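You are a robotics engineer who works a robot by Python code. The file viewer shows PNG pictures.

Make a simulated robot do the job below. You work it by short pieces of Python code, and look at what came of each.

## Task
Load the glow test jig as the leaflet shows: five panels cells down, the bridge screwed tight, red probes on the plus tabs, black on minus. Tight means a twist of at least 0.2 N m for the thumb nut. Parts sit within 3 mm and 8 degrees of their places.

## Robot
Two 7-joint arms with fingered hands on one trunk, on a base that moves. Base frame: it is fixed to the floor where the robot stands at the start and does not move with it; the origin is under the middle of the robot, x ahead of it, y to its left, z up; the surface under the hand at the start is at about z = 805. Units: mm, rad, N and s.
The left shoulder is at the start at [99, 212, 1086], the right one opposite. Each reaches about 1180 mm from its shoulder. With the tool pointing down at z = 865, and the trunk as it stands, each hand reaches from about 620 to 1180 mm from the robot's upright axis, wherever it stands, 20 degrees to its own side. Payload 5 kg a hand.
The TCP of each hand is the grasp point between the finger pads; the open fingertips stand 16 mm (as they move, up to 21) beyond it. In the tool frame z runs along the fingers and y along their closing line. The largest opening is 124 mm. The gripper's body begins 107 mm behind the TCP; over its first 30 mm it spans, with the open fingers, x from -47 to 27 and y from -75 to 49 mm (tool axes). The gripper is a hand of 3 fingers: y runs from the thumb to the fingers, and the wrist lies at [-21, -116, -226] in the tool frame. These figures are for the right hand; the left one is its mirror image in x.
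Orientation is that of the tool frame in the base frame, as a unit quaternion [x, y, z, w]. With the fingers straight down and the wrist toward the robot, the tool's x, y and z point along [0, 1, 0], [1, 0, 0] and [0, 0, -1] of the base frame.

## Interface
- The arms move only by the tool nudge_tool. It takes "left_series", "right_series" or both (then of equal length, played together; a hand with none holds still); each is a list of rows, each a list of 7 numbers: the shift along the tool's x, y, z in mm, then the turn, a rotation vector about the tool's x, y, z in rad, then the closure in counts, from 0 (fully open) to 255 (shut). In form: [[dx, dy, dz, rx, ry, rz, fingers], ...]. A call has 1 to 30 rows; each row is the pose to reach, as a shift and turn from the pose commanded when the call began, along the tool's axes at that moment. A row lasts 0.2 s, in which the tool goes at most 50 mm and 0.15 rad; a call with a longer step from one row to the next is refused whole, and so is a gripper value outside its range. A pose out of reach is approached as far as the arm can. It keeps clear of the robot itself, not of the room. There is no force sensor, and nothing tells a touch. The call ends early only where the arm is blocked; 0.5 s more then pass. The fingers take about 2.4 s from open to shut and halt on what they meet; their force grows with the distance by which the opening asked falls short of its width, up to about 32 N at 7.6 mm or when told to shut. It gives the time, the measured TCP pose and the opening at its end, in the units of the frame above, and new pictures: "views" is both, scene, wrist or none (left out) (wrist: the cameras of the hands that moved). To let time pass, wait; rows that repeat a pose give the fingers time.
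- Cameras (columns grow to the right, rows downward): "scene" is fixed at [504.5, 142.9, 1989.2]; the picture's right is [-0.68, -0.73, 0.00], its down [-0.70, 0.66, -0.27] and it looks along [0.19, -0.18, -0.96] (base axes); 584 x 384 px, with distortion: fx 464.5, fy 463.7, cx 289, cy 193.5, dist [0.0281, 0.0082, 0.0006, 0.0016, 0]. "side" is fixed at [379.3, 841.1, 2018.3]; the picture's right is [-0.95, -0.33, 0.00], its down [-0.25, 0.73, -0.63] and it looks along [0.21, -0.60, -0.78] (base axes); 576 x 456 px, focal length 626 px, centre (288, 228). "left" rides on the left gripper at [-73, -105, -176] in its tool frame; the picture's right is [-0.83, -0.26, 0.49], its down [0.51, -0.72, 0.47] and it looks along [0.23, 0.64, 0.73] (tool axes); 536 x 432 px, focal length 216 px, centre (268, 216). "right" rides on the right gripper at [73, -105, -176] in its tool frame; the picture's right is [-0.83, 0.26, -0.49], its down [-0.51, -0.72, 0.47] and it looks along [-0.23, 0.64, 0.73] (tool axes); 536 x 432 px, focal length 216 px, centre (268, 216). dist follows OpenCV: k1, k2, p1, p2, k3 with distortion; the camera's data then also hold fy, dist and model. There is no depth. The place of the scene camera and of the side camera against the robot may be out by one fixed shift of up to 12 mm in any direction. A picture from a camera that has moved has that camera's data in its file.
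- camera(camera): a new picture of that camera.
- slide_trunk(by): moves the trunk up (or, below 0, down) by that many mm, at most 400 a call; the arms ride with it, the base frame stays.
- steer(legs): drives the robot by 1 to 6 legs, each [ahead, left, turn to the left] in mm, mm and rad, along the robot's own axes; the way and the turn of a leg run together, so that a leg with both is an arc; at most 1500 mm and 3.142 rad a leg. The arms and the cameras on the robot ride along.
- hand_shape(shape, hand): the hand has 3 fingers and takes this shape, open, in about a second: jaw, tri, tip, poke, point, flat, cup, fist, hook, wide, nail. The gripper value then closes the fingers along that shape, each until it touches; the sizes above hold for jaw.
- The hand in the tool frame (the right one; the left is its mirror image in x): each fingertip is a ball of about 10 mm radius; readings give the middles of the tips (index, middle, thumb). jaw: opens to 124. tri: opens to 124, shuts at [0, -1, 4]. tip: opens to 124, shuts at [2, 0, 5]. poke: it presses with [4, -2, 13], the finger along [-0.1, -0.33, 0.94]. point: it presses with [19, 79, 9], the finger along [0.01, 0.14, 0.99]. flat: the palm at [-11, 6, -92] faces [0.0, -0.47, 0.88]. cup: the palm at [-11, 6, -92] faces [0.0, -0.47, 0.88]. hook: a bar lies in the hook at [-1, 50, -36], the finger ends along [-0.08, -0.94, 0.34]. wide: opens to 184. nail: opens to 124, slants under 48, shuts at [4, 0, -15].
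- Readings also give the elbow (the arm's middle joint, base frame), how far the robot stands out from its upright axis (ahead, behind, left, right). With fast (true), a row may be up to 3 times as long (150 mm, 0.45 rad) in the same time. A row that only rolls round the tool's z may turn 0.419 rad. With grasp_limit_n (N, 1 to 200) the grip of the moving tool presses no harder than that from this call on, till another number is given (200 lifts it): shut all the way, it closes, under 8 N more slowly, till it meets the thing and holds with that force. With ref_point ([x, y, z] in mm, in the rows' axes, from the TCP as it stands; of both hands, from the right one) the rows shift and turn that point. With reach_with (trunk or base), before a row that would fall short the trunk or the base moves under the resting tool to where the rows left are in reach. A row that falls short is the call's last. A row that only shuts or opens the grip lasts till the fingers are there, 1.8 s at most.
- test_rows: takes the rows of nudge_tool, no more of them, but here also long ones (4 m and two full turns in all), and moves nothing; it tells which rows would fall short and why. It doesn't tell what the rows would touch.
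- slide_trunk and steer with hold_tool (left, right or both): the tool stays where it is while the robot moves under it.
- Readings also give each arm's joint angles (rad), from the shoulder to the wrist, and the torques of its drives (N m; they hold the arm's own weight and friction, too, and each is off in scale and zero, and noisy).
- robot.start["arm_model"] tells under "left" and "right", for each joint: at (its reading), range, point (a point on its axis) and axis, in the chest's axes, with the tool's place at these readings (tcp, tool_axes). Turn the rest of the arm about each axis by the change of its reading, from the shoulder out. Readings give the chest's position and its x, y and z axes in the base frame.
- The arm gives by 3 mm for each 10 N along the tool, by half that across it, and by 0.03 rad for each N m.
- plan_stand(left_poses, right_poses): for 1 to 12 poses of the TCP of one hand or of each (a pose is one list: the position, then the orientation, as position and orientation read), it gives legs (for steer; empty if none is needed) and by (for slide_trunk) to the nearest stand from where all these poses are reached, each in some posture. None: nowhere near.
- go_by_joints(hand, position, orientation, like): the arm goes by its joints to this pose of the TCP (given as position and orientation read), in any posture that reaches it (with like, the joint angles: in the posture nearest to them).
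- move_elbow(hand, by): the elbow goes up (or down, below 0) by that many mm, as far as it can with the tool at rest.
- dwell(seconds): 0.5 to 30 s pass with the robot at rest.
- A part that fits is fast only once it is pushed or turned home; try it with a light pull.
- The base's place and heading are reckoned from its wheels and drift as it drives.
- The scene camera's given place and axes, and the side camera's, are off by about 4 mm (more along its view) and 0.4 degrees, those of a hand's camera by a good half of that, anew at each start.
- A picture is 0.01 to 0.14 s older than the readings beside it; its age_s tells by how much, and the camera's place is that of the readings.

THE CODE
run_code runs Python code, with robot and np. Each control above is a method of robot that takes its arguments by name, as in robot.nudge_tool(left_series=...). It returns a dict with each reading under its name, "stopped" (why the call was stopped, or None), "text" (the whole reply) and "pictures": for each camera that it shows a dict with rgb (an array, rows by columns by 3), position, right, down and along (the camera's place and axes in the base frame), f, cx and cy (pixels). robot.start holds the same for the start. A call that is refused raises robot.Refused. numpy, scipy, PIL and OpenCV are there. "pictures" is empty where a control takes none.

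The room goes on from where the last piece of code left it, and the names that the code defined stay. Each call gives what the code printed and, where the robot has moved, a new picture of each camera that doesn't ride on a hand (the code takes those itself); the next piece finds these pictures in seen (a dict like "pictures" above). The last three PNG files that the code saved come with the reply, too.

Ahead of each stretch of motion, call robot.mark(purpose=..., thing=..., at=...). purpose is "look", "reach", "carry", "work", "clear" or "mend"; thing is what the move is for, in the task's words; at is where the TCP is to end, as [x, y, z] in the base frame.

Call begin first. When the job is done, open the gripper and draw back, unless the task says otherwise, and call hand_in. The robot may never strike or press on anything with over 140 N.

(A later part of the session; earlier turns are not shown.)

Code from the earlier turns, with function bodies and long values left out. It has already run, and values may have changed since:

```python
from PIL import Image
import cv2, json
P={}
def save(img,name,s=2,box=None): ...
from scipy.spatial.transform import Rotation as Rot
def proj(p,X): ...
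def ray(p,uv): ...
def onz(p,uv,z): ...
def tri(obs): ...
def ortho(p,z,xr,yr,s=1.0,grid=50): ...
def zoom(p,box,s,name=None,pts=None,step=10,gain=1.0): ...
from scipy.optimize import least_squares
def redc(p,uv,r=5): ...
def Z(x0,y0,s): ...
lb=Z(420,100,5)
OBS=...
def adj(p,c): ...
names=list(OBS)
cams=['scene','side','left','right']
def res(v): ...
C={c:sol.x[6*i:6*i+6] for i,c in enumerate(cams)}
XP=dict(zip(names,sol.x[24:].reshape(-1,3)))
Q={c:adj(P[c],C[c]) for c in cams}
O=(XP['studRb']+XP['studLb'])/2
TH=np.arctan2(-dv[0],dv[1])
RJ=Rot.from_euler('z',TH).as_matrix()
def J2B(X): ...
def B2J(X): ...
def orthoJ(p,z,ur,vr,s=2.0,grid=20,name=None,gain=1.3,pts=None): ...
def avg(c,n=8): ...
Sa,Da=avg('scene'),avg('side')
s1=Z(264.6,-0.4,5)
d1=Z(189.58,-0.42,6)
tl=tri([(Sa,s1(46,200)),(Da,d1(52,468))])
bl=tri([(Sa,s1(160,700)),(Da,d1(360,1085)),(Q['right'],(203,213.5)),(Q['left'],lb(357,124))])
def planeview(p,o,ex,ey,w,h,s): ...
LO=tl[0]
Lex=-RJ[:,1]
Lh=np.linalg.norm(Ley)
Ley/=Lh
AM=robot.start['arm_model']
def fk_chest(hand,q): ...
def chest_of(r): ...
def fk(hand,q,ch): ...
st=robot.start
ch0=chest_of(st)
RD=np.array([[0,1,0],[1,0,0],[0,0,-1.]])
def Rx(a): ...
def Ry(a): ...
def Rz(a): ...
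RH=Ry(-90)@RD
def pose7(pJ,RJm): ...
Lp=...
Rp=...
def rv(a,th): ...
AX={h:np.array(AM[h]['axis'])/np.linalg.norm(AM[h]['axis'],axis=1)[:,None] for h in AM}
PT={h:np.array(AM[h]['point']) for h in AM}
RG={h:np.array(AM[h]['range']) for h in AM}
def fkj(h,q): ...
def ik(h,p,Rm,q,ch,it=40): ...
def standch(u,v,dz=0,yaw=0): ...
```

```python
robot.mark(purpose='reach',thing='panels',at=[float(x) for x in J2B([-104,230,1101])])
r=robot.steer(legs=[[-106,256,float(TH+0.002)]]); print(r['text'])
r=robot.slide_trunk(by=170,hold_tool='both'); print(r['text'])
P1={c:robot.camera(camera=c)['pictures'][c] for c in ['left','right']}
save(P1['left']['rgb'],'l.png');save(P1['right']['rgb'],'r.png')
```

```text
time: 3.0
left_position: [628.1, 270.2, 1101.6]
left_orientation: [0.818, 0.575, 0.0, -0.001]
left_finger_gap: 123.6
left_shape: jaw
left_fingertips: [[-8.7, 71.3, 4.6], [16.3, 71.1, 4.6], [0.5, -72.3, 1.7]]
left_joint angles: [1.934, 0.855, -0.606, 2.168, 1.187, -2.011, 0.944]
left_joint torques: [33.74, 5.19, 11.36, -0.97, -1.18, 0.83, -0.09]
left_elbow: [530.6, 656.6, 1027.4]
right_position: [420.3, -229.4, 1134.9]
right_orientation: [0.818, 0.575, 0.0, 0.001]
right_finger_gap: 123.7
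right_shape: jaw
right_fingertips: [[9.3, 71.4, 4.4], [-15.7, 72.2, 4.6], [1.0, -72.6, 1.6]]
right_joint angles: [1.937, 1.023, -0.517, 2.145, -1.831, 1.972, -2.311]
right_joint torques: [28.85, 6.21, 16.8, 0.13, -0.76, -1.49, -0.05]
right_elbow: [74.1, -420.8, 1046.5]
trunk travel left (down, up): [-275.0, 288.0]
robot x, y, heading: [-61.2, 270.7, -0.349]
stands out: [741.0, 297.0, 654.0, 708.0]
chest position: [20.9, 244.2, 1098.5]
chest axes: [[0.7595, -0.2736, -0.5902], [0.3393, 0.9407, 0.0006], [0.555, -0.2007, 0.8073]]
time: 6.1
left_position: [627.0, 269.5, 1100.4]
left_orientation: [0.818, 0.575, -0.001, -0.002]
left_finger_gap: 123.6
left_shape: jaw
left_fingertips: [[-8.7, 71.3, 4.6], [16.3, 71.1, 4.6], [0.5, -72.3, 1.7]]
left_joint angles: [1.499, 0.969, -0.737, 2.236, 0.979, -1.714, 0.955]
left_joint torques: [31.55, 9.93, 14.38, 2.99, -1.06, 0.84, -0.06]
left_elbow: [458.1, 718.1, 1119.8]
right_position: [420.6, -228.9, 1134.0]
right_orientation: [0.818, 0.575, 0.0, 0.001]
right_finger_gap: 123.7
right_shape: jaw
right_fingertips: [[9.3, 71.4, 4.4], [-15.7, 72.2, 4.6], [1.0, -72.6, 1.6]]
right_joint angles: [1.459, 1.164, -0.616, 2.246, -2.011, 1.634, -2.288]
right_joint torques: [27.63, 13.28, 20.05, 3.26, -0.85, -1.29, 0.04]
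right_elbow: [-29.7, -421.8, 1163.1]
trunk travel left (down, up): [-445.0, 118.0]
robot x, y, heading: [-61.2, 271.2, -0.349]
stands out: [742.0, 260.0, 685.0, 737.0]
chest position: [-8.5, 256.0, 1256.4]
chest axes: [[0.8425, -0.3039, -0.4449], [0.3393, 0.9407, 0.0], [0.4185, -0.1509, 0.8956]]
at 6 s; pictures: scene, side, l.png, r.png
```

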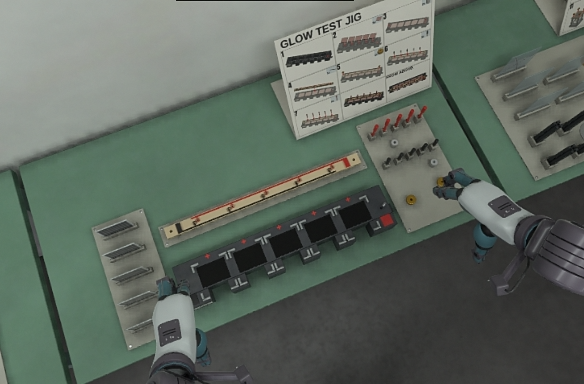

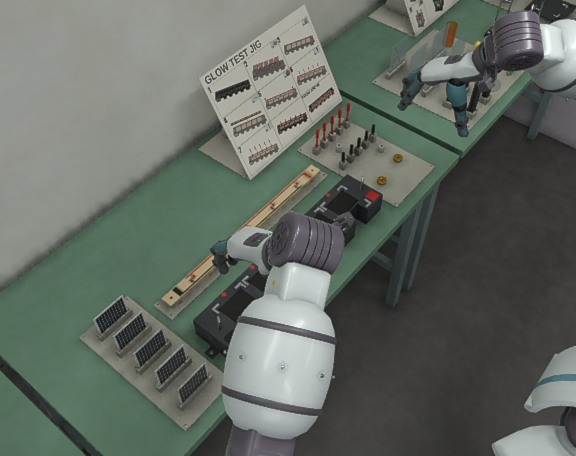

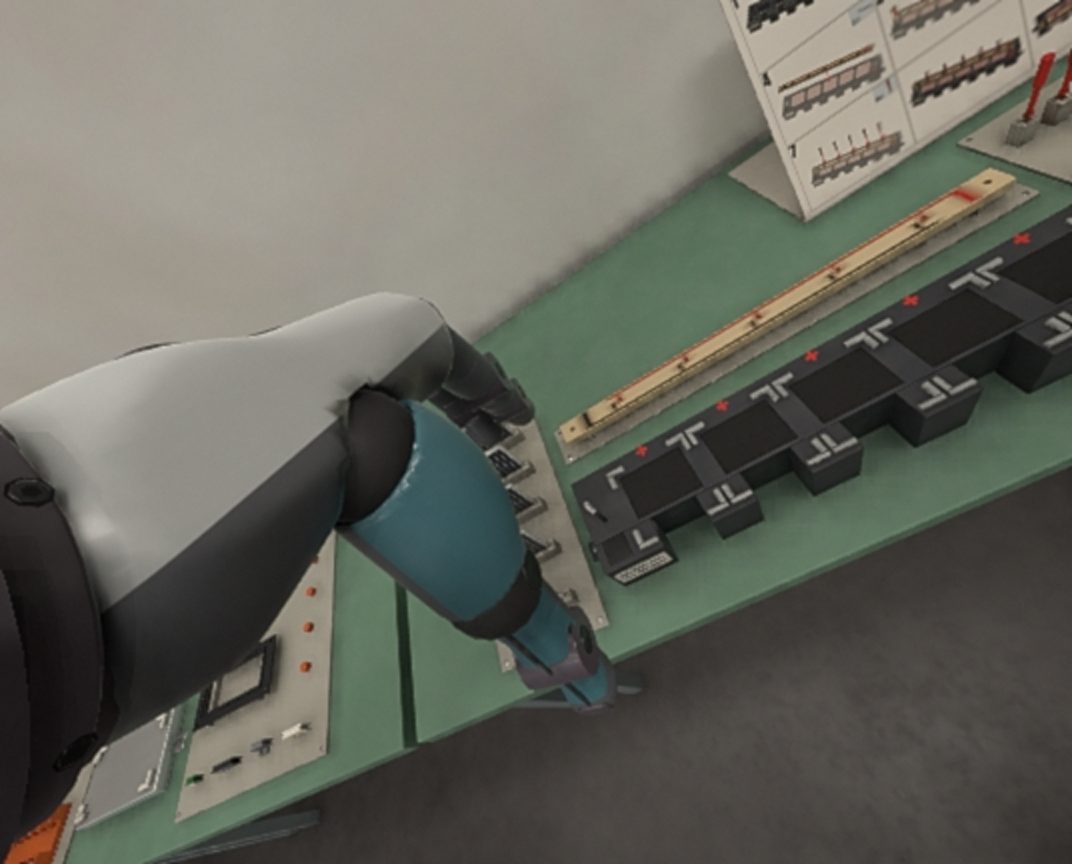

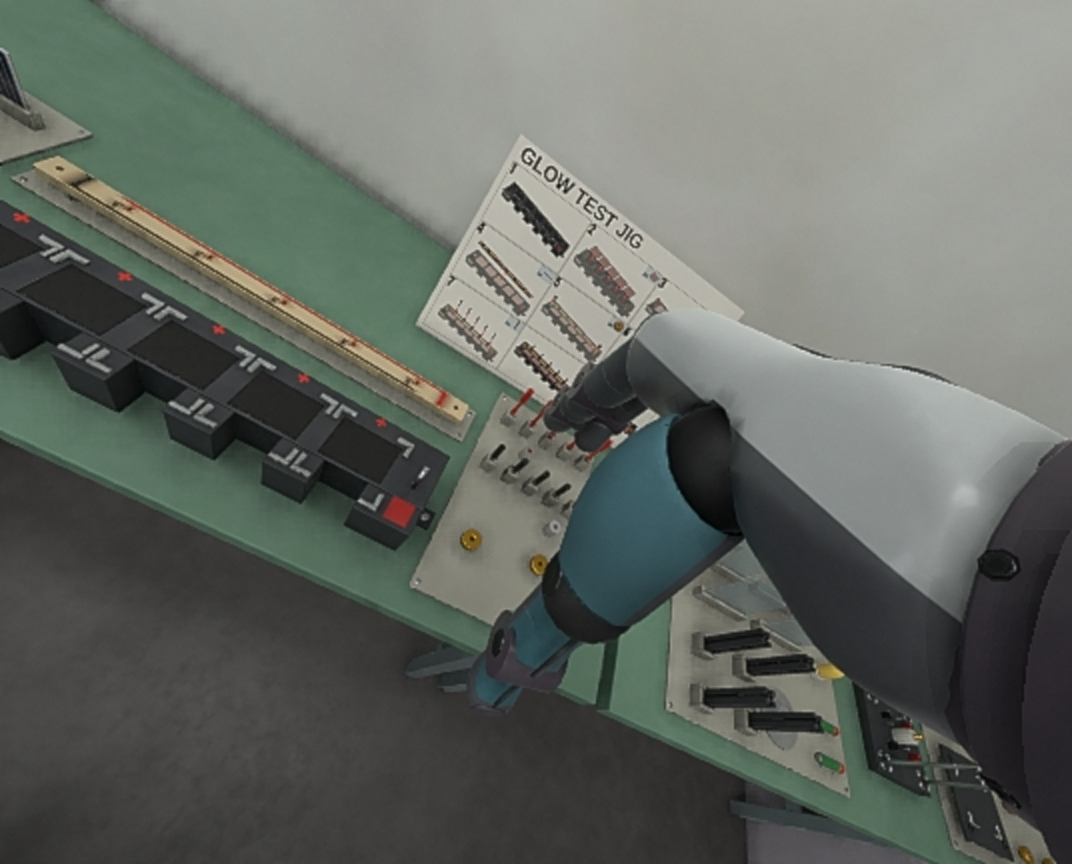

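```python
# global bundle adjustment in the present (reported) base frame
PICS={}; OB=[]   # OB: (pic key, feature name, uv)
for c in cams: PICS[c+'0']=dict(p=P[c],cam=c,old=True)
for n in names:
    for c,uv in OBS[n].items(): OB.append((c+'0',n,np.array(uv,float),0.15 if (n.startswith('plus') or n.startswith('bhole')) else 0.4))
CAL=dict(scene=C['scene'].copy(),side=C['side'].copy(),left=np.zeros(6),right=np.zeros(6),odo=np.zeros(3))
def cal(p,cam,old=False,K=None,extra=None):
    K=K or CAL; c=K[cam]; q=dict(p)
    if cam in ('scene','side'): q=adj(p,c); old=True
    else:
        A=np.stack([p['right'],p['down'],p['along']],1); u_,s_,vt=np.linalg.svd(A); A=u_@vt
        if extra is not None: c=c+extra
        q['position']=p['position']+A@c[:3]; A=A@Rot.from_rotvec(c[3:]).as_matrix()
        q['right'],q['down'],q['along']=A.T
    if old:
        o=K['odo']; Rm=rv([0,0,1.],o[2]); q['position']=Rm@q['position']+[o[0],o[1],0]
        for k in ['right','down','along']: q[k]=Rm@q[k]
    return q
def blob(p,X,kind,rad_mm,it=3):
    uv=proj(p,X); d=(X-p['position'])@p['along']
    if d<20: return None
    H,W=p['rgb'].shape[:2]
    ring=proj(p,X+rad_mm*np.array([[1,0,0],[0,1,0]]))-uv; Ai=np.linalg.inv(ring.T); r=int(np.ceil(np.abs(ring).sum(0).max()))+2
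    for k in range(it):
        x0,y0=int(round(uv[0])),int(round(uv[1]))
        if x0-r<0 or y0-r<0 or x0+r>=W or y0+r>=H: return None
        a=p['rgb'][y0-r:y0+r+1,x0-r:x0+r+1].astype(float); Y,Xx=np.mgrid[y0-r:y0+r+1,x0-r:x0+r+1]
        dd=np.stack([Xx-uv[0],Y-uv[1]],-1)@Ai.T; m=np.clip((1-np.linalg.norm(dd,axis=-1))*4+0.5,0,1)
        if kind=='red': w=np.clip(a[...,0]-(a[...,1]+a[...,2])/2-15,0,None)*m
        else:
            g=a.mean(-1); bg=np.percentile(g[m>0.3],65); w=np.clip(bg*0.88-g,0,None)*m
        if w.max()<20: return None
        uv=np.array([(w*Xx).sum(),(w*Y).sum()])/w.sum()
    return uv
FEAT={**{'plus%d'%i:('red',11) for i in range(1,6)},'redsq':('red',24),'bholeL':('dark',8),'bholeR':('dark',8),'nut1':('dark',7),'nut2':('dark',7),'sp1':('dark',6),'sp2':('dark',6)}
def addpic(key,p,cam,feats=None,tol=3,skip=()):
    PICS[key]=dict(p=p,cam=cam,old=False); q=cal(p,cam); out={}
    OB[:]=[o for o in OB if o[0]!=key]
    for n in (feats or FEAT):
        if n in skip: continue
        uv=blob(q,XP[n],*FEAT[n])
        if uv is not None and np.linalg.norm(uv-proj(q,XP[n]))<tol:
            OB.append((key,n,uv,0.15 if n[:4] in('plus','bhol') else 0.35)); out[n]=np.round(uv-proj(q,XP[n]),1).tolist()
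    print(key,out)
FLAT=[['plus1','plus2','plus3','plus4','plus5','jig_fr','jig_fl','jig_nr','redsq'],[n for n in names if n.startswith('mat')]]
def bundle(verbose=True):
    global O,RJ,TH
    nm=sorted({o[1] for o in OB}); hp=[k for k in PICS if PICS[k]['cam'] in('left','right')]
    by={k:[o for o in OB if o[0]==k] for k in PICS}
    idx={k:np.array([nm.index(o[1]) for o in by[k]],int) for k in PICS}; uvs={k:np.array([o[2] for o in by[k]]) for k in PICS}; sg={k:np.array([o[3] for o in by[k]]) for k in PICS}
    def unpack(v):
        K={c:v[6*i:6*i+6] for i,c in enumerate(cams)}; K['odo']=v[24:27]
        return K,v[27:27+6*len(hp)].reshape(-1,6),v[27+6*len(hp):].reshape(-1,3)
    def res(v):
        K,E,X=unpack(v); r=[]
        for k,d in PICS.items():
            if len(idx[k])==0: continue
            q=cal(d['p'],d['cam'],d['old'],K,E[hp.index(k)] if k in hp else None)
            e=((proj(q,X[idx[k]])-uvs[k])/sg[k][:,None]).ravel(); r.append(np.sign(e)*np.sqrt(8*(np.sqrt(1+e*e/4)-1)))
        for i,c in enumerate(cams): r+=[K[c][:3]/(9 if i<2 else 1.8),K[c][3:]/(0.006 if i<2 else 0.004)]
        r+=[K['odo']/[8,8,0.02],(E/[0.3,0.3,0.3,0.0012,0.0012,0.0012]).ravel()]
        for g in FLAT:
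            z=np.array([X[nm.index(n),2] for n in g if n in nm]); r.append((z-z.mean())/0.2)
        return np.concatenate(r)
    v0=np.r_[np.concatenate([CAL[c] for c in cams]),CAL['odo'],np.concatenate([PICS[k].get('E',np.zeros(6)) for k in hp]),np.array([XP[n] for n in nm]).ravel()]
    s=least_squares(res,v0,x_scale='jac',max_nfev=12); K,E,X=unpack(s.x)
    CAL.update(K); XP.update(zip(nm,X))
    for k,e in zip(hp,E): PICS[k]['E']=e
    pl=np.array([XP['plus%d'%i] for i in range(1,6)]); dv=pl[0]-pl[4]; TH=np.arctan2(-dv[0],dv[1]); RJ=rv([0,0,1.],TH)
    O=pl.mean(0)-RJ@[52.2,0,0]; O[2]=0
    if verbose:
        for c in cams: print(c,np.round(CAL[c][:3],1),np.round(np.degrees(CAL[c][3:]),2))
        print('odo',CAL['odo'][:2],np.degrees(CAL['odo'][2]),'cost',round(s.cost,1),len(s.fun))
        print('E',{k:np.round(np.r_[e[:3],1000*e[3:]],1).tolist() for k,e in list(zip(hp,E))[-4:]})
    print('O',O,'TH',round(np.degrees(TH),3),'ztop',round(pl[:,2].mean(),2),'pitch',round(np.linalg.norm(dv)/4,2))
addpic('left1',P1['left'],'left',tol=5); addpic('right1',P1['right'],'right',tol=5)
bundle()
```

```text
left1 {'plus1': [-3.8, 2.8], 'plus2': [-4.1, 2.6], 'bholeL': [3.6, -2.4]}
right1 {'plus3': [-4.6, -1.6], 'plus4': [-4.1, -1.4], 'plus5': [-3.6, -1.4], 'redsq': [-3.4, -1.6], 'bholeL': [3.0, 2.3], 'bholeR': [-3.1, -1.2]}
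scene [ 2.5 -5.4  9.1] [-0.62  0.18 -0.01]
side [  2.3 -11.8  -4.8] [-0.01  0.11 -0.25]
left [-0.8  0.7  0.9] [-0.13 -0.2   0.13]
right [ 0.6  0.2 -0.3] [ 0.04 -0.42  0.23]
odo [ 5.95 20.53] -0.7949371812358896 cost 273.1 290
E {'left0': [0.3, 0.3, 0.0, -1.5, 3.0, 1.4], 'right0': [-0.2, -0.1, 0.4, -1.6, 2.0, -2.2], 'left1': [-0.4, -0.3, -0.0, 1.3, -3.3, -1.2], 'right1': [0.3, 0.1, -0.4, 1.7, -2.7, 2.6]}
O [644.57  18.81   0.  ] TH -21.303 ztop 863.87 pitch 94.26
at 6 s; pictures: none, as the robot has not moved
```

```python
OB[:]=[o for o in OB if not(o[0] in('left1','right1') and o[1]=='bholeL')]
bundle(False)
addpic('left1',P1['left'],'left',tol=2); addpic('right1',P1['right'],'right',tol=2)
bundle()
def resid(k):
    d=PICS[k]; q=cal(d['p'],d['cam'],d['old'],None,d.get('E'))
    print(k,{o[1]:np.round(o[2]-proj(q,XP[o[1]]),1).tolist() for o in OB if o[0]==k})
resid('left1');resid('right1')
ql,qr=cal(P1['left'],'left'),cal(P1['right'],'right')
zoom(ql,(230,70,536,350),3.5,'a.png',proj(ql,np.array(list(XP.values()))),20,1.3)
zoom(qr,(0,20,320,320),3.5,'b.png',proj(qr,np.array(list(XP.values()))),20,1.3);
```

```text
O [642.    14.65   0.  ] TH -20.133 ztop 863.11 pitch 94.46
left1 {'plus1': [-0.2, 0.1], 'plus2': [-0.2, 0.1], 'plus3': [-0.0, 0.0], 'plus4': [0.2, -0.2], 'plus5': [0.5, -0.3], 'bholeL': [-0.4, 0.0], 'bholeR': [0.1, -0.1]}
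right1 {'plus2': [-0.2, 0.1], 'plus3': [0.1, 0.1], 'plus4': [0.1, 0.2], 'plus5': [0.1, 0.2], 'redsq': [0.2, 0.0], 'bholeL': [-0.3, -0.2], 'bholeR': [-0.1, 0.1], 'nut1': [0.0, 0.2], 'nut2': [-0.1, 0.0], 'sp1': [0.0, 0.0], 'sp2': [0.2, 0.3]}
scene [-0.1 -6.9 12.3] [-0.58 -0.    0.03]
side [  0.7 -13.4   2.9] [ 0.19  0.09 -0.15]
left [0.3 0.8 1.5] [-0.1  -0.03  0.1 ]
right [ 0.2 -0.4 -1. ] [ 0.07  0.   -0.05]
odo [1.28 3.97] 0.42940852983651234 cost 31.4 308
E {'left0': [-0.2, 0.0, -0.0, 0.1, -1.0, 0.3], 'right0': [0.1, 0.0, -0.0, 0.1, 0.1, 0.2], 'left1': [0.2, 0.0, 0.1, -0.3, 1.0, -0.2], 'right1': [-0.1, -0.1, -0.0, -0.0, -0.1, -0.3]}
O [641.64  14.83   0.  ] TH -20.124 ztop 863.23 pitch 94.52
left1 {'plus1': [-0.0, -0.0], 'plus2': [-0.1, 0.0], 'plus3': [0.0, 0.0], 'plus4': [0.0, -0.0], 'plus5': [0.0, -0.0], 'bholeL': [-0.1, 0.0], 'bholeR': [-0.0, 0.0]}
right1 {'plus2': [-0.1, 0.0], 'plus3': [0.1, 0.0], 'plus4': [0.0, 0.0], 'plus5': [0.0, 0.0], 'redsq': [0.2, -0.1], 'bholeL': [-0.0, -0.1], 'bholeR': [-0.1, 0.0], 'nut1': [-0.0, 0.0], 'nut2': [-0.1, -0.1], 'sp1': [0.0, -0.0], 'sp2': [0.1, 0.1]}
at 6 s; pictures: a.png, b.png
```

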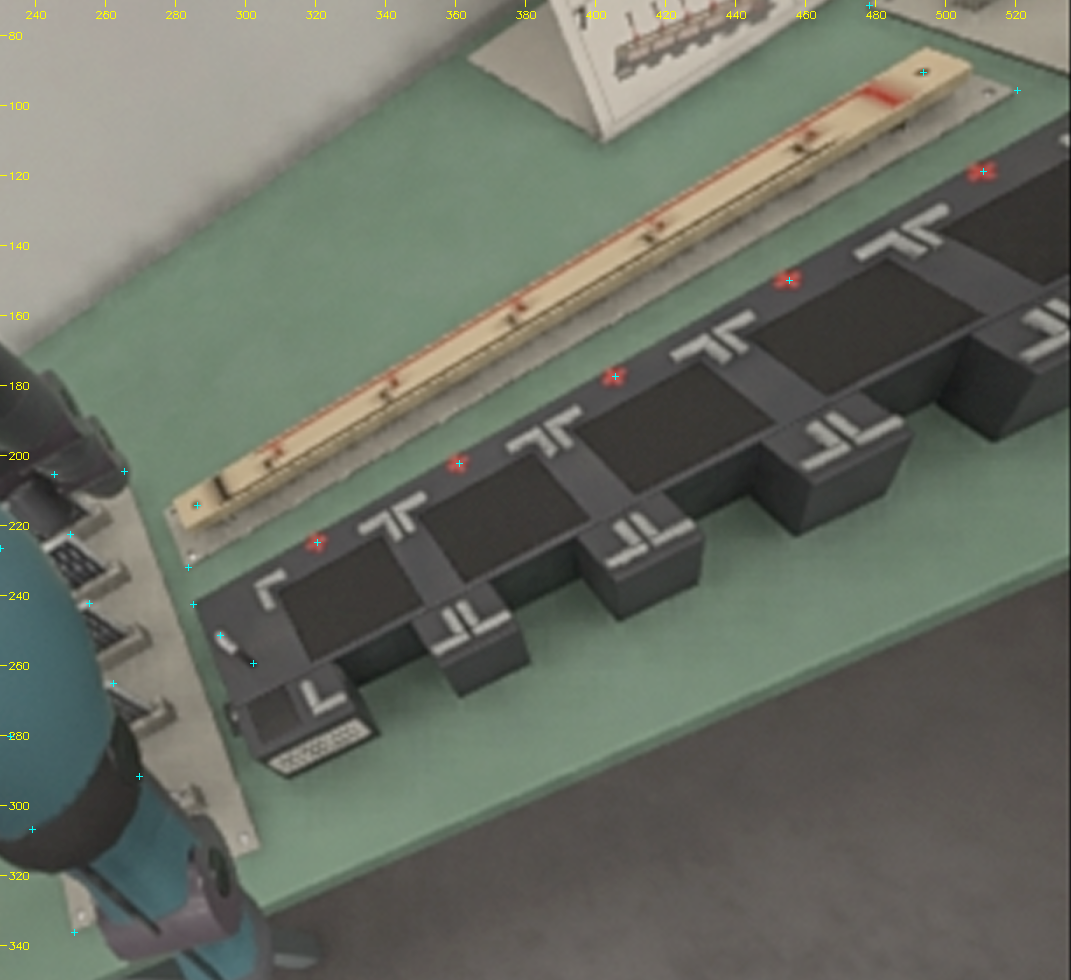

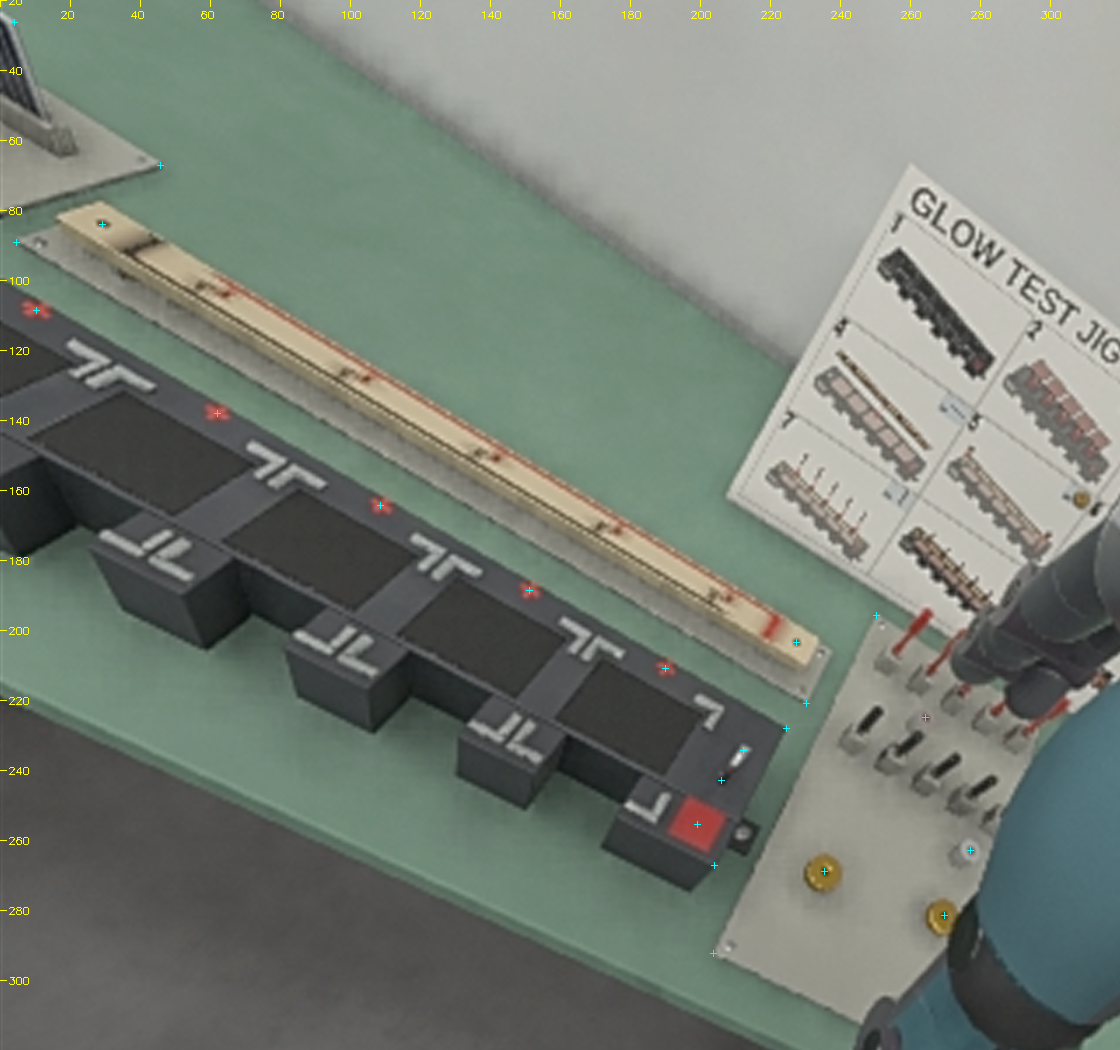

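```python
from scipy.interpolate import PchipInterpolator
from scipy.spatial.transform import Slerp
ST=dict(r); GR={'left':0,'right':0}; CMD={}
def meas(h): return np.array(ST[h+'_position'],float),Rot.from_quat(ST[h+'_orientation']).as_matrix()
def measJ(h):
    p,Rm=meas(h); return B2J(p),RJ.T@Rm
for h in GR: CMD[h]=meas(h)
def plan(h,wps,base='meas',v=42,w=0.13,n=None,ease=True):
    """wps: list of (posJ,RJ or None,grip or None); a flowing path through them"""
    p0,R0=meas(h) if base=='meas' else CMD[h]
    ps=[p0];Rs=[R0];gs=[GR[h]]
    for p,Rm,g in wps:
        ps.append(J2B(p)); Rs.append(Rs[-1] if Rm is None else RJ@Rm); gs.append(gs[-1] if g is None else g)
    ps=np.array(ps); RR=Rot.from_matrix(np.array(Rs))
    seg=[max(np.linalg.norm(ps[i+1]-ps[i])/v,(RR[i].inv()*RR[i+1]).magnitude()/w,abs(gs[i+1]-gs[i])/22,1e-3) for i in range(len(wps))]
    s=np.r_[0,np.cumsum(seg)]; fp=PchipInterpolator(s,ps); fr=Slerp(s,RR)
    N=n or max(1,int(np.ceil(s[-1]+(1.0 if ease and s[-1]>1 else 0))))
    while True:
        wt=np.ones(N)
        if ease and N>2: wt[0]=0.6; wt[-1]=0.45
        t=np.minimum(np.cumsum(wt)/wt.sum()*s[-1],s[-1])
        Pp=fp(t); Rq=fr(t); G=np.interp(t,s,gs)
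        dp=np.linalg.norm(np.diff(np.vstack([p0,Pp]),axis=0),axis=1).max()
        al=Rot.concatenate([RR[0],Rq]); dr=(al[:-1].inv()*al[1:]).magnitude().max()
        if dp<=49 and dr<=max(0.148,w*1.14): break
        N+=1
    rows=[list(map(float,np.r_[R0.T@(Pp[i]-p0),(RR[0].inv()*Rq[i]).as_rotvec()]))+[int(round(G[i]))] for i in range(N)]
    return rows,(ps[-1],Rs[-1]),gs[-1]
def status(h):
    p,Rm=measJ(h); e=RJ.T@(meas(h)[0]-CMD[h][0]); er=RJ.T@Rot.from_matrix(meas(h)[1]@CMD[h][1].T).as_rotvec()
    print(h,'t',ST['time'],'J',np.round(p,1),'err',np.round(e,1),np.round(np.degrees(er),2),'gap',ST[h+'_finger_gap'],'q',np.round(ST[h+'_joint angles'],2),'elb',np.round(B2J(ST[h+'_elbow'])),'tips',ST[h+'_fingertips'],ST['stopped'] or '')
def send(d,**kw):
    global ST
    r=robot.nudge_tool(**{h+'_series':d[h][0] for h in d},**kw); ST=dict(r)
    for h in d: CMD[h]=d[h][1]; GR[h]=d[h][2]; status(h)
    extra=[l for l in r['text'].split('\n') if ':' not in l or l.split(':')[0] not in r]
    if extra: print(extra)
    if r['stopped']: raise RuntimeError(r['stopped'])
    return r
def go(h,wps,base='meas',v=42,w=0.13,n=None,ease=True,**kw): return send({h:plan(h,wps,base,v,w,n,ease)},**kw)
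def grip(h,g,rows=1,**kw): return send({h:([[0,0,0,0,0,0,int(g)]]*rows,CMD[h],g)},**kw)
def mark(purpose,thing,pJ): robot.mark(purpose=purpose,thing=thing,at=[round(float(x),1) for x in J2B(pJ)])
def pic(c): return robot.camera(camera=c)['pictures'][c]
for n in names:
    if n[0]=='p' and n[1]!='l' or n.startswith('stud'): print(n,np.round(B2J(XP[n]),1))
mark('reach','panel',[-40,377,935])
go('left',[([-45,372,990],RD,190),([-40,377,935],RD,195)])
pl=pic('left'); save(pl['rgb'],'l.png')
```

```text
studRb [  -0.2 -256.5  864.1]
studRt [  -0.  -256.5  909.9]
studLb [  0.1 256.6 862.9]
studLt [  0.1 256.4 911.8]
p5tl [206.7 417.8 887.2]
p5tr [207.2 338.9 887.4]
p4tl [145.8 417.5 885.8]
p4tr [144.9 339.3 887.6]
p3tl [ 83.5 417.6 888.3]
p3tr [ 82.6 338.8 887.3]
p2tl [ 21.7 417.6 887.8]
p2tr [ 21.5 338.8 885. ]
p1tl [-38.5 416.  883.5]
p1tr [-40.3 338.1 886.2]
left t 8.8 J [-37.8 378.  936.1] err [2.2 1.  1.1] [-0.13 -0.19 -0.24] gap 28.9 q [ 1.17  1.16 -0.74  1.99  0.89 -1.2   0.71] elb [-520.  645. 1108.] tips [[-8.1, 23.2, 4.8], [15.0, 23.7, 4.6], [0.5, -24.6, 3.4]]
at 9 s; pictures: scene, side, l.png
```

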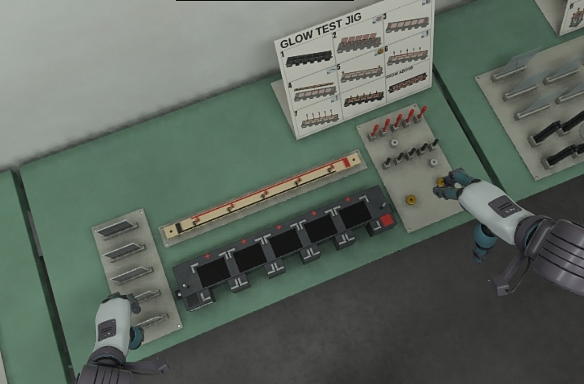

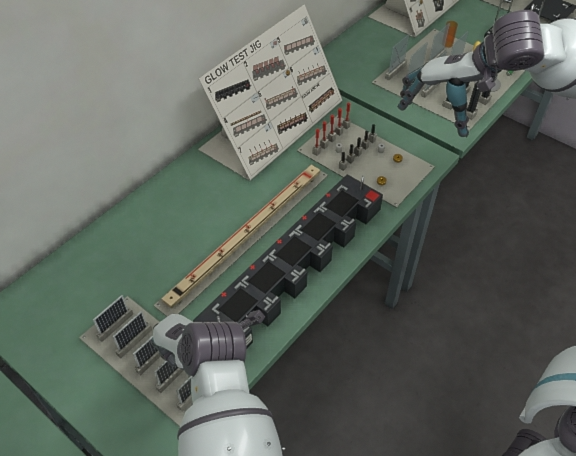

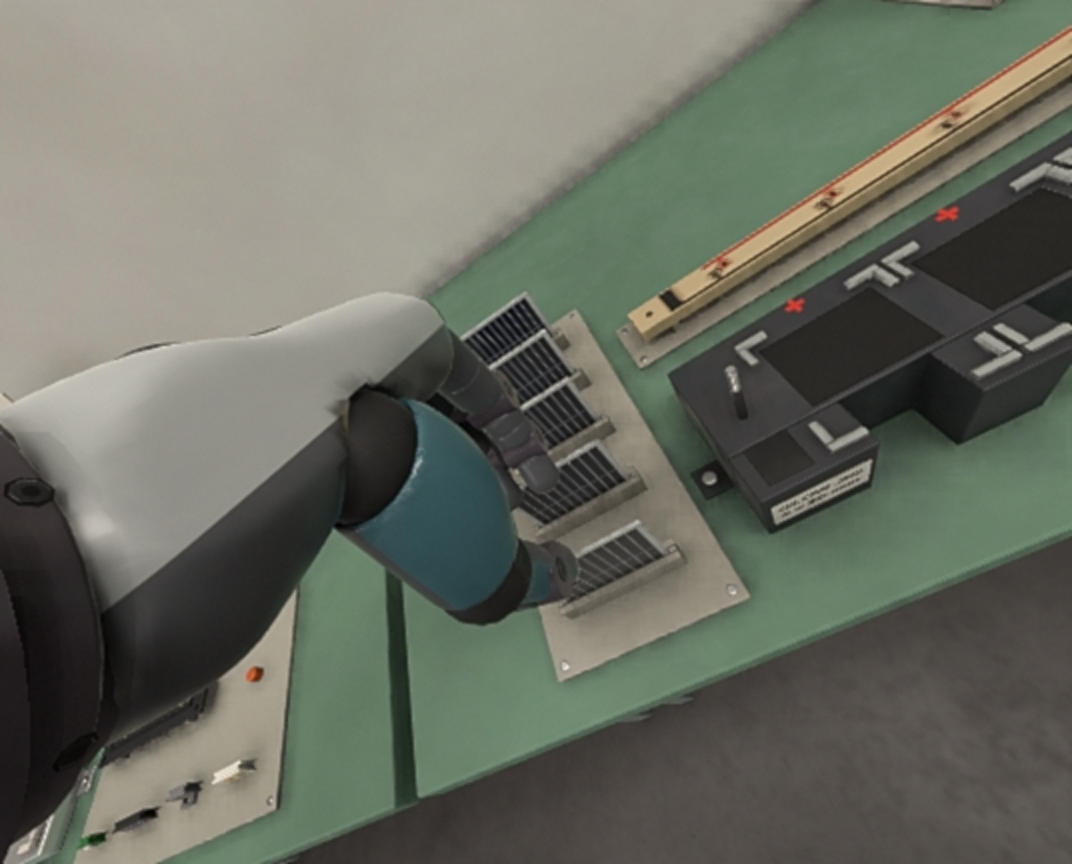

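```python
addpic('left2',pl,'left',feats=['plus1','plus2','bholeL'],tol=3)
q=cal(pl,'left')
zoom(q,(225,135,385,345),5,'a.png',proj(q,np.array([XP[n] for n in names if n[0]=='p' and n[1]!='l' or n.startswith('mat')])),10,1.2)
zoom(q,(330,150,460,275),8,'b.png',proj(q,np.array([XP[n] for n in ['studLb','studLt','jig_fl']])),10,1.3);
```

```text
left2 {'plus1': [-0.5, 0.3], 'plus2': [-1.1, 0.7], 'bholeL': [-0.1, 0.2]}
at 9 s; pictures: a.png, b.png
```

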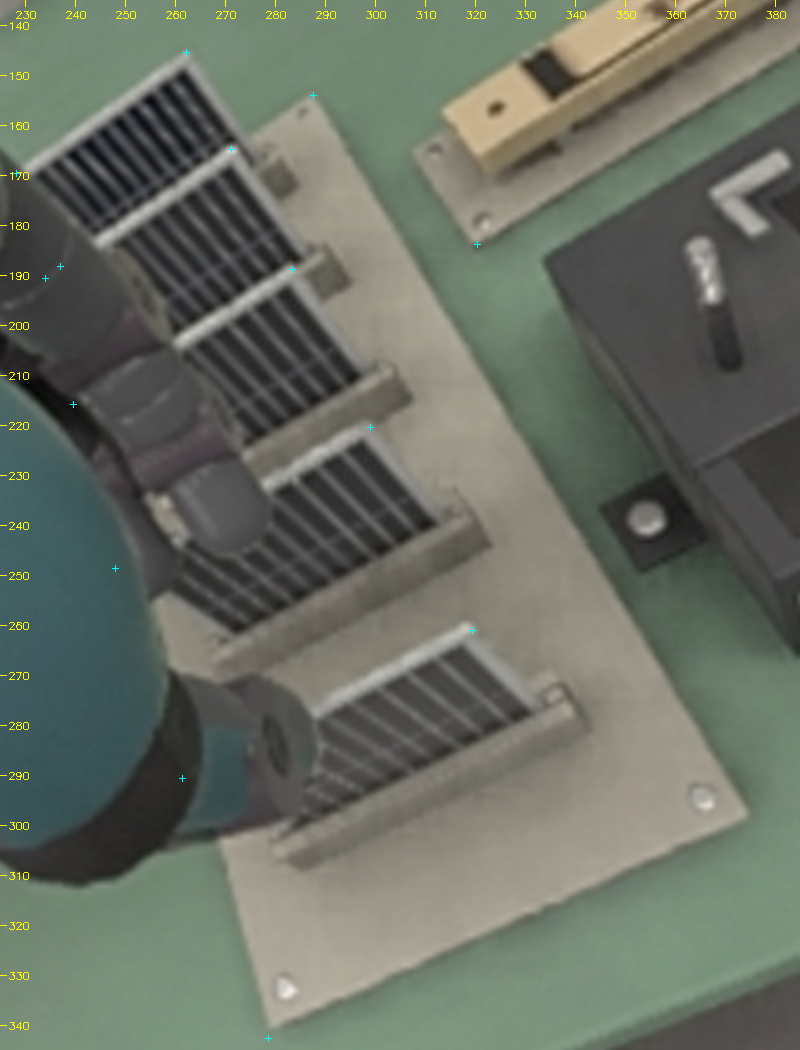

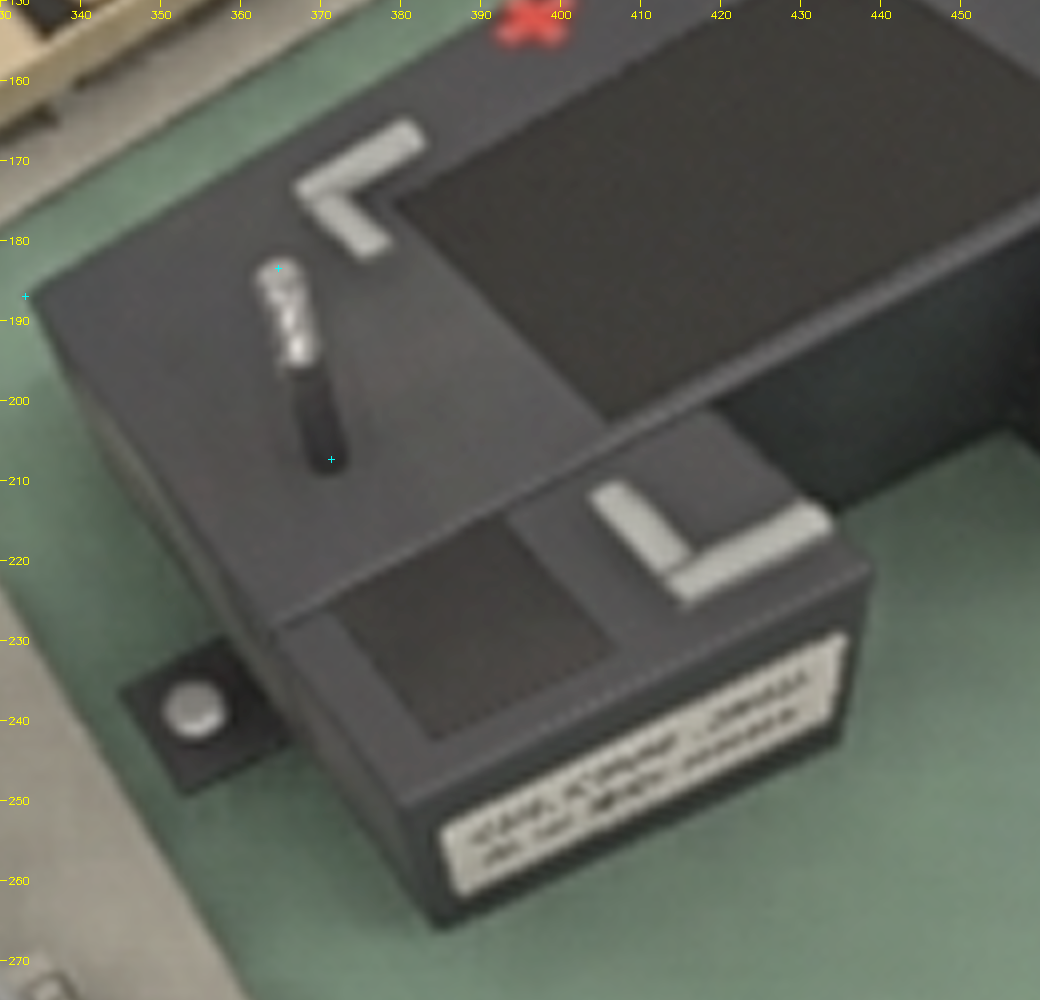

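```python
za=Z(225,135,5); zb=Z(330,150,8)
def addobs(key,d,s=0.4):
    for n,uv in d.items():
        OB[:]=[o for o in OB if not(o[0]==key and o[1]==n)]; OB.append((key,n,np.array(uv,float),s))
addobs('left2',dict(p5tr=za(187,51),p4tr=za(233,146),p3tr=za(293,265),p2tr=za(368,422),p1tr=za(469,624),matL_fr=za(314,94),matL_nl=za(271,1031),matB_nl=za(478,246),jig_fl=zb(30,298),studLb=zb(329,459),studLt=zb(279,272)))
bundle(); resid('left2')
for n in names:
    if n[0]=='p' and n[1]!='l' or n.startswith('stud') or n=='matL_nl': print(n,np.round(B2J(XP[n]),1))
def calk(k):
    d=PICS[k]; return cal(d['p'],d['cam'],d['old'],None,d.get('E'))
q=calk('left2')
a=planeview(q,J2B([-51,280,866]),-RJ[:,1],np.array([0,0,-1.]),70,60,10)
b=planeview(q,J2B([-41.5,430,900]),-RJ[:,1],np.array([0,0,-1.]),105,100,6)
Image.fromarray(np.hstack([a,b])).save('a.png')
orthoJ(q,866,(-60,70),(110,290),6,10,'b.png');
```

```text
scene [ 0.4 -5.5 14.6] [-0.62  0.02 -0.04]
side [  1.5 -10.    4.7] [ 0.17  0.1  -0.22]
left [-0.4  1.1  1.9] [-0.06  0.01  0.14]
right [ 0.9  0.3 -0.9] [ 0.03  0.04 -0.  ]
odo [1.72 3.7 ] 0.38923434562325104 cost 38.6 342
E {'right0': [0.1, 0.1, -0.0, 0.2, -0.1, 0.0], 'left1': [0.3, -0.1, 0.2, 0.0, 0.9, 0.1], 'right1': [-0.1, -0.0, -0.0, -0.2, 0.2, -0.0], 'left2': [-0.1, 0.1, -0.2, -0.1, 0.0, -0.3]}
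O [642.74  13.85   0.  ] TH -20.221 ztop 861.21 pitch 94.93
left2 {'plus1': [0.0, 0.0], 'plus2': [-0.1, 0.0], 'bholeL': [-0.0, 0.1], 'p5tr': [-0.0, -0.1], 'p4tr': [0.1, -0.2], 'p3tr': [0.1, -0.3], 'p2tr': [-0.1, -0.3], 'p1tr': [-0.1, -0.2], 'matL_fr': [0.0, -0.3], 'matL_nl': [0.2, -0.1], 'matB_nl': [0.2, 0.3], 'jig_fl': [0.3, 0.1], 'studLb': [0.1, 0.1], 'studLt': [0.2, 0.2]}
matL_nl [-81.  448.8 805.3]
studRb [  -0.4 -257.5  862. ]
studRt [  -0.2 -257.5  908. ]
studLb [ -0.3 257.6 861. ]
studLt [ -0.4 257.3 909.7]
p5tl [207.3 419.3 885.4]
p5tr [207.8 340.  885.7]
p4tl [146.1 419.  884. ]
p4tr [145.  340.2 886.5]
p3tl [ 83.6 419.1 886.6]
p3tr [ 82.6 339.7 886.5]
p2tl [ 21.6 419.1 886. ]
p2tr [ 21.4 340.  884.3]
p1tl [-38.8 417.6 881.7]
p1tr [-40.4 339.3 885.2]
at 9 s; pictures: a.png, b.png
```

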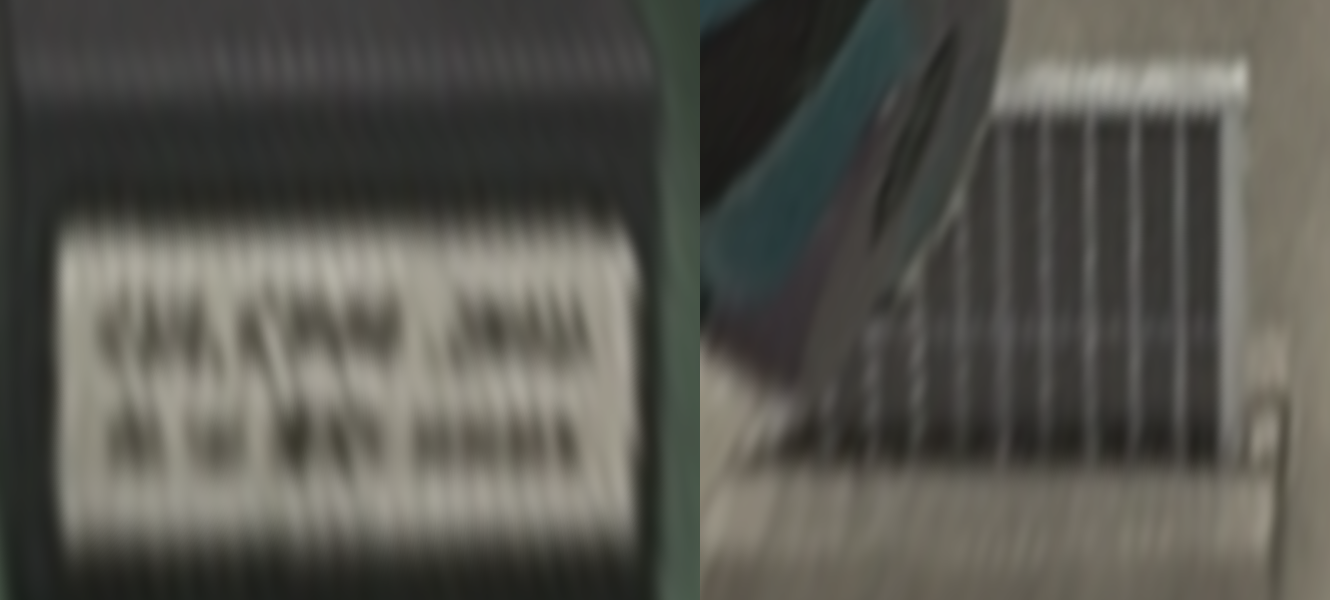

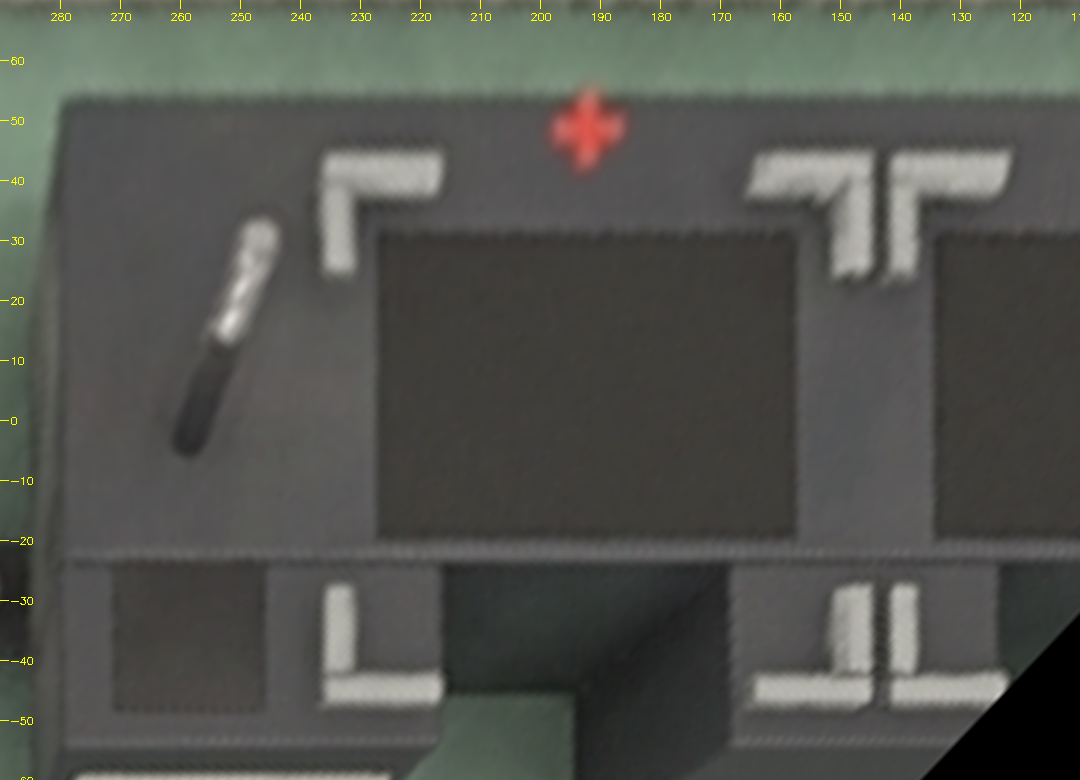

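```python
PU=[-40.3,21.5,83.3,145.4,207.5]; PV=379.6; PZ=885.5
mark('reach','panel',[PU[0],PV,883])
go('left',[([PU[0]+0.3,PV,883],RD,205)],v=25)
grip('left',255,grasp_limit_n=20)
pl=pic('left'); q=cal(pl,'left')
zoom(q,(180,150,380,340),5,'a.png',None,10,1.2);
```

```text
left t 10.1 J [-41.9 378.8 883.4] err [-1.9 -0.8  0.4] [ 0.09 -0.07  0.27] gap 24.9 q [ 1.1   1.14 -0.76  1.96  0.82 -1.13  0.73] elb [-528.  640. 1092.] tips [[-7.5, 21.7, 4.9], [15.5, 22.0, 5.0], [-0.9, -23.1, 3.1]] 
left t 11.6 J [-41.9 378.8 883.4] err [-1.9 -0.8  0.4] [ 0.09 -0.07  0.27] gap 0.0 q [ 1.1   1.14 -0.76  1.96  0.82 -1.13  0.74] elb [-528.  640. 1092.] tips [[-8.6, 7.1, 4.6], [14.7, 8.2, 3.8], [-1.2, -10.5, 3.2]]
at 12 s; pictures: scene, side, a.png
```

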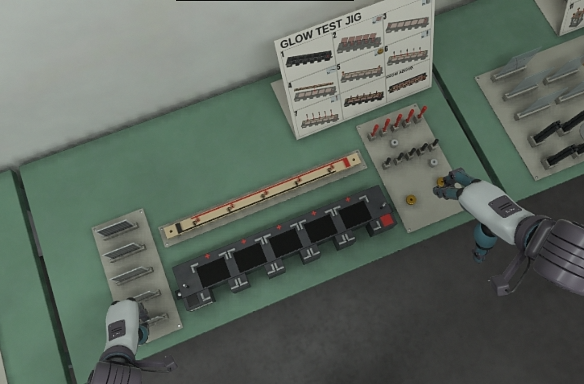

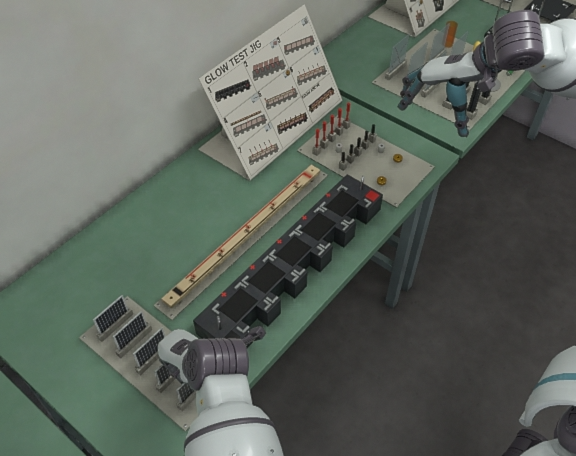

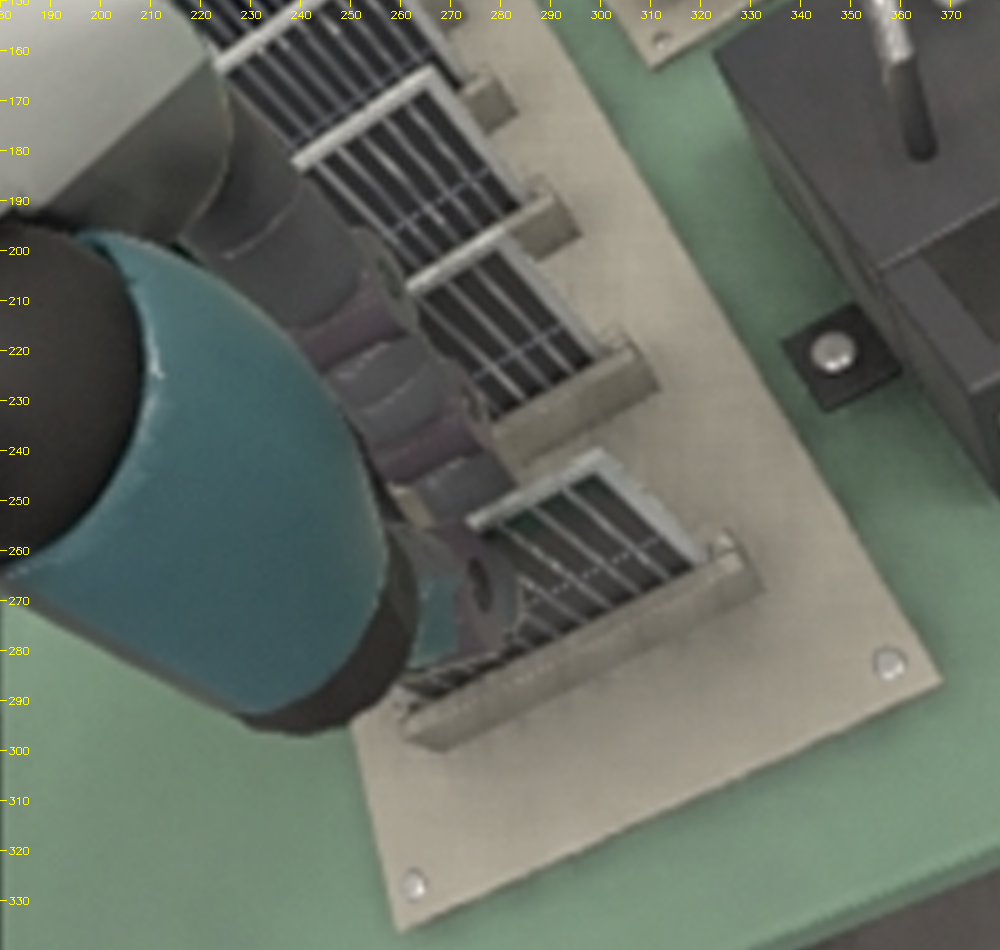

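```python
za=Z(180,150,5)
addpic('left3',pl,'left',feats=['plus1','plus2','bholeL'],tol=3)
d=dict(p3tr=za(430,66),matL_nl=za(399,935),matB_nl=za(652,72),jig_fl=za(713,55),studLb=za(922,148))
print({n:np.round(np.array(uv)-proj(q,XP[n]),1).tolist() for n,uv in d.items()})
addobs('left3',d); bundle(); resid('left3')
q=calk('left3'); print('corner', B2J(onz(q,za(600,449),885.5)))
# camera mount in the tool frame, from the readings
def mount(p,pos,quat):
    Rm=Rot.from_quat(quat).as_matrix(); return Rm.T@(p['position']-pos), Rm.T@np.stack([p['right'],p['down'],p['along']],1)
print(mount(pl,np.array(ST['left_position']),ST['left_orientation']))
print(mount(P['left'],np.array(st['left_position']),st['left_orientation']))
r=robot.test_rows(left_series=plan('left',[([-42,379.6,925],RD,255),([-70,280,990],Ry(-30)@RD,None),([-60,0,950],Ry(-80)@RD,None),([-37.5,-190,885],RH,None)],base='cmd')[0]); print(r['text'])
```

```text
left3 {'plus1': [-0.3, 1.1], 'plus2': [-0.3, 1.3], 'bholeL': [-0.2, 0.9]}
{'p3tr': [-0.1, 1.0], 'matL_nl': [0.3, 1.1], 'matB_nl': [-0.7, 2.0], 'jig_fl': [-0.1, 1.3], 'studLb': [-0.4, 1.0]}
scene [ 0.  -5.8 15.4] [-0.59  0.02 -0.02]
side [  0.8 -10.    7.1] [ 0.24  0.12 -0.18]
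left [-0.5  1.   1.8] [-0.13  0.01  0.15]
right [ 0.9  0.5 -0.7] [ 0.02  0.01 -0.02]
odo [1.84 3.7 ] 0.3976672224771078 cost 43.9 364
E {'left1': [0.3, -0.0, 0.2, -0.2, 1.0, 0.0], 'right1': [-0.1, -0.0, -0.0, -0.2, 0.1, -0.1], 'left2': [-0.2, 0.3, -0.2, -1.1, -0.1, -0.2], 'left3': [0.0, -0.3, 0.0, 1.1, 0.1, -0.1]}
O [642.76  14.16   0.  ] TH -20.197 ztop 860.46 pitch 95.04
left3 {'plus1': [-0.0, -0.0], 'plus2': [0.0, 0.0], 'bholeL': [-0.0, -0.0], 'p3tr': [0.0, 0.0], 'matL_nl': [0.1, 0.0], 'matB_nl': [-0.4, 0.8], 'jig_fl': [0.0, 0.2], 'studLb': [-0.1, -0.0]}
corner [-40.82 340.54 885.5 ]
(array([ -72.05, -103.54, -174.04]), array([[-0.83,  0.51,  0.23],
       [-0.26, -0.72,  0.64],
       [ 0.49,  0.47,  0.73]]))
(array([ -74.55, -104.11, -173.9 ]), array([[-0.83,  0.51,  0.23],
       [-0.26, -0.72,  0.64],
       [ 0.49,  0.47,  0.73]]))
every row is in reach
left fingertips at the last pose, as now bent (base frame): [[544.0, -162.0, 891.0], [551.0, -139.0, 892.0], [545.0, -154.0, 873.0]]
at 12 s; pictures: scene, side
```

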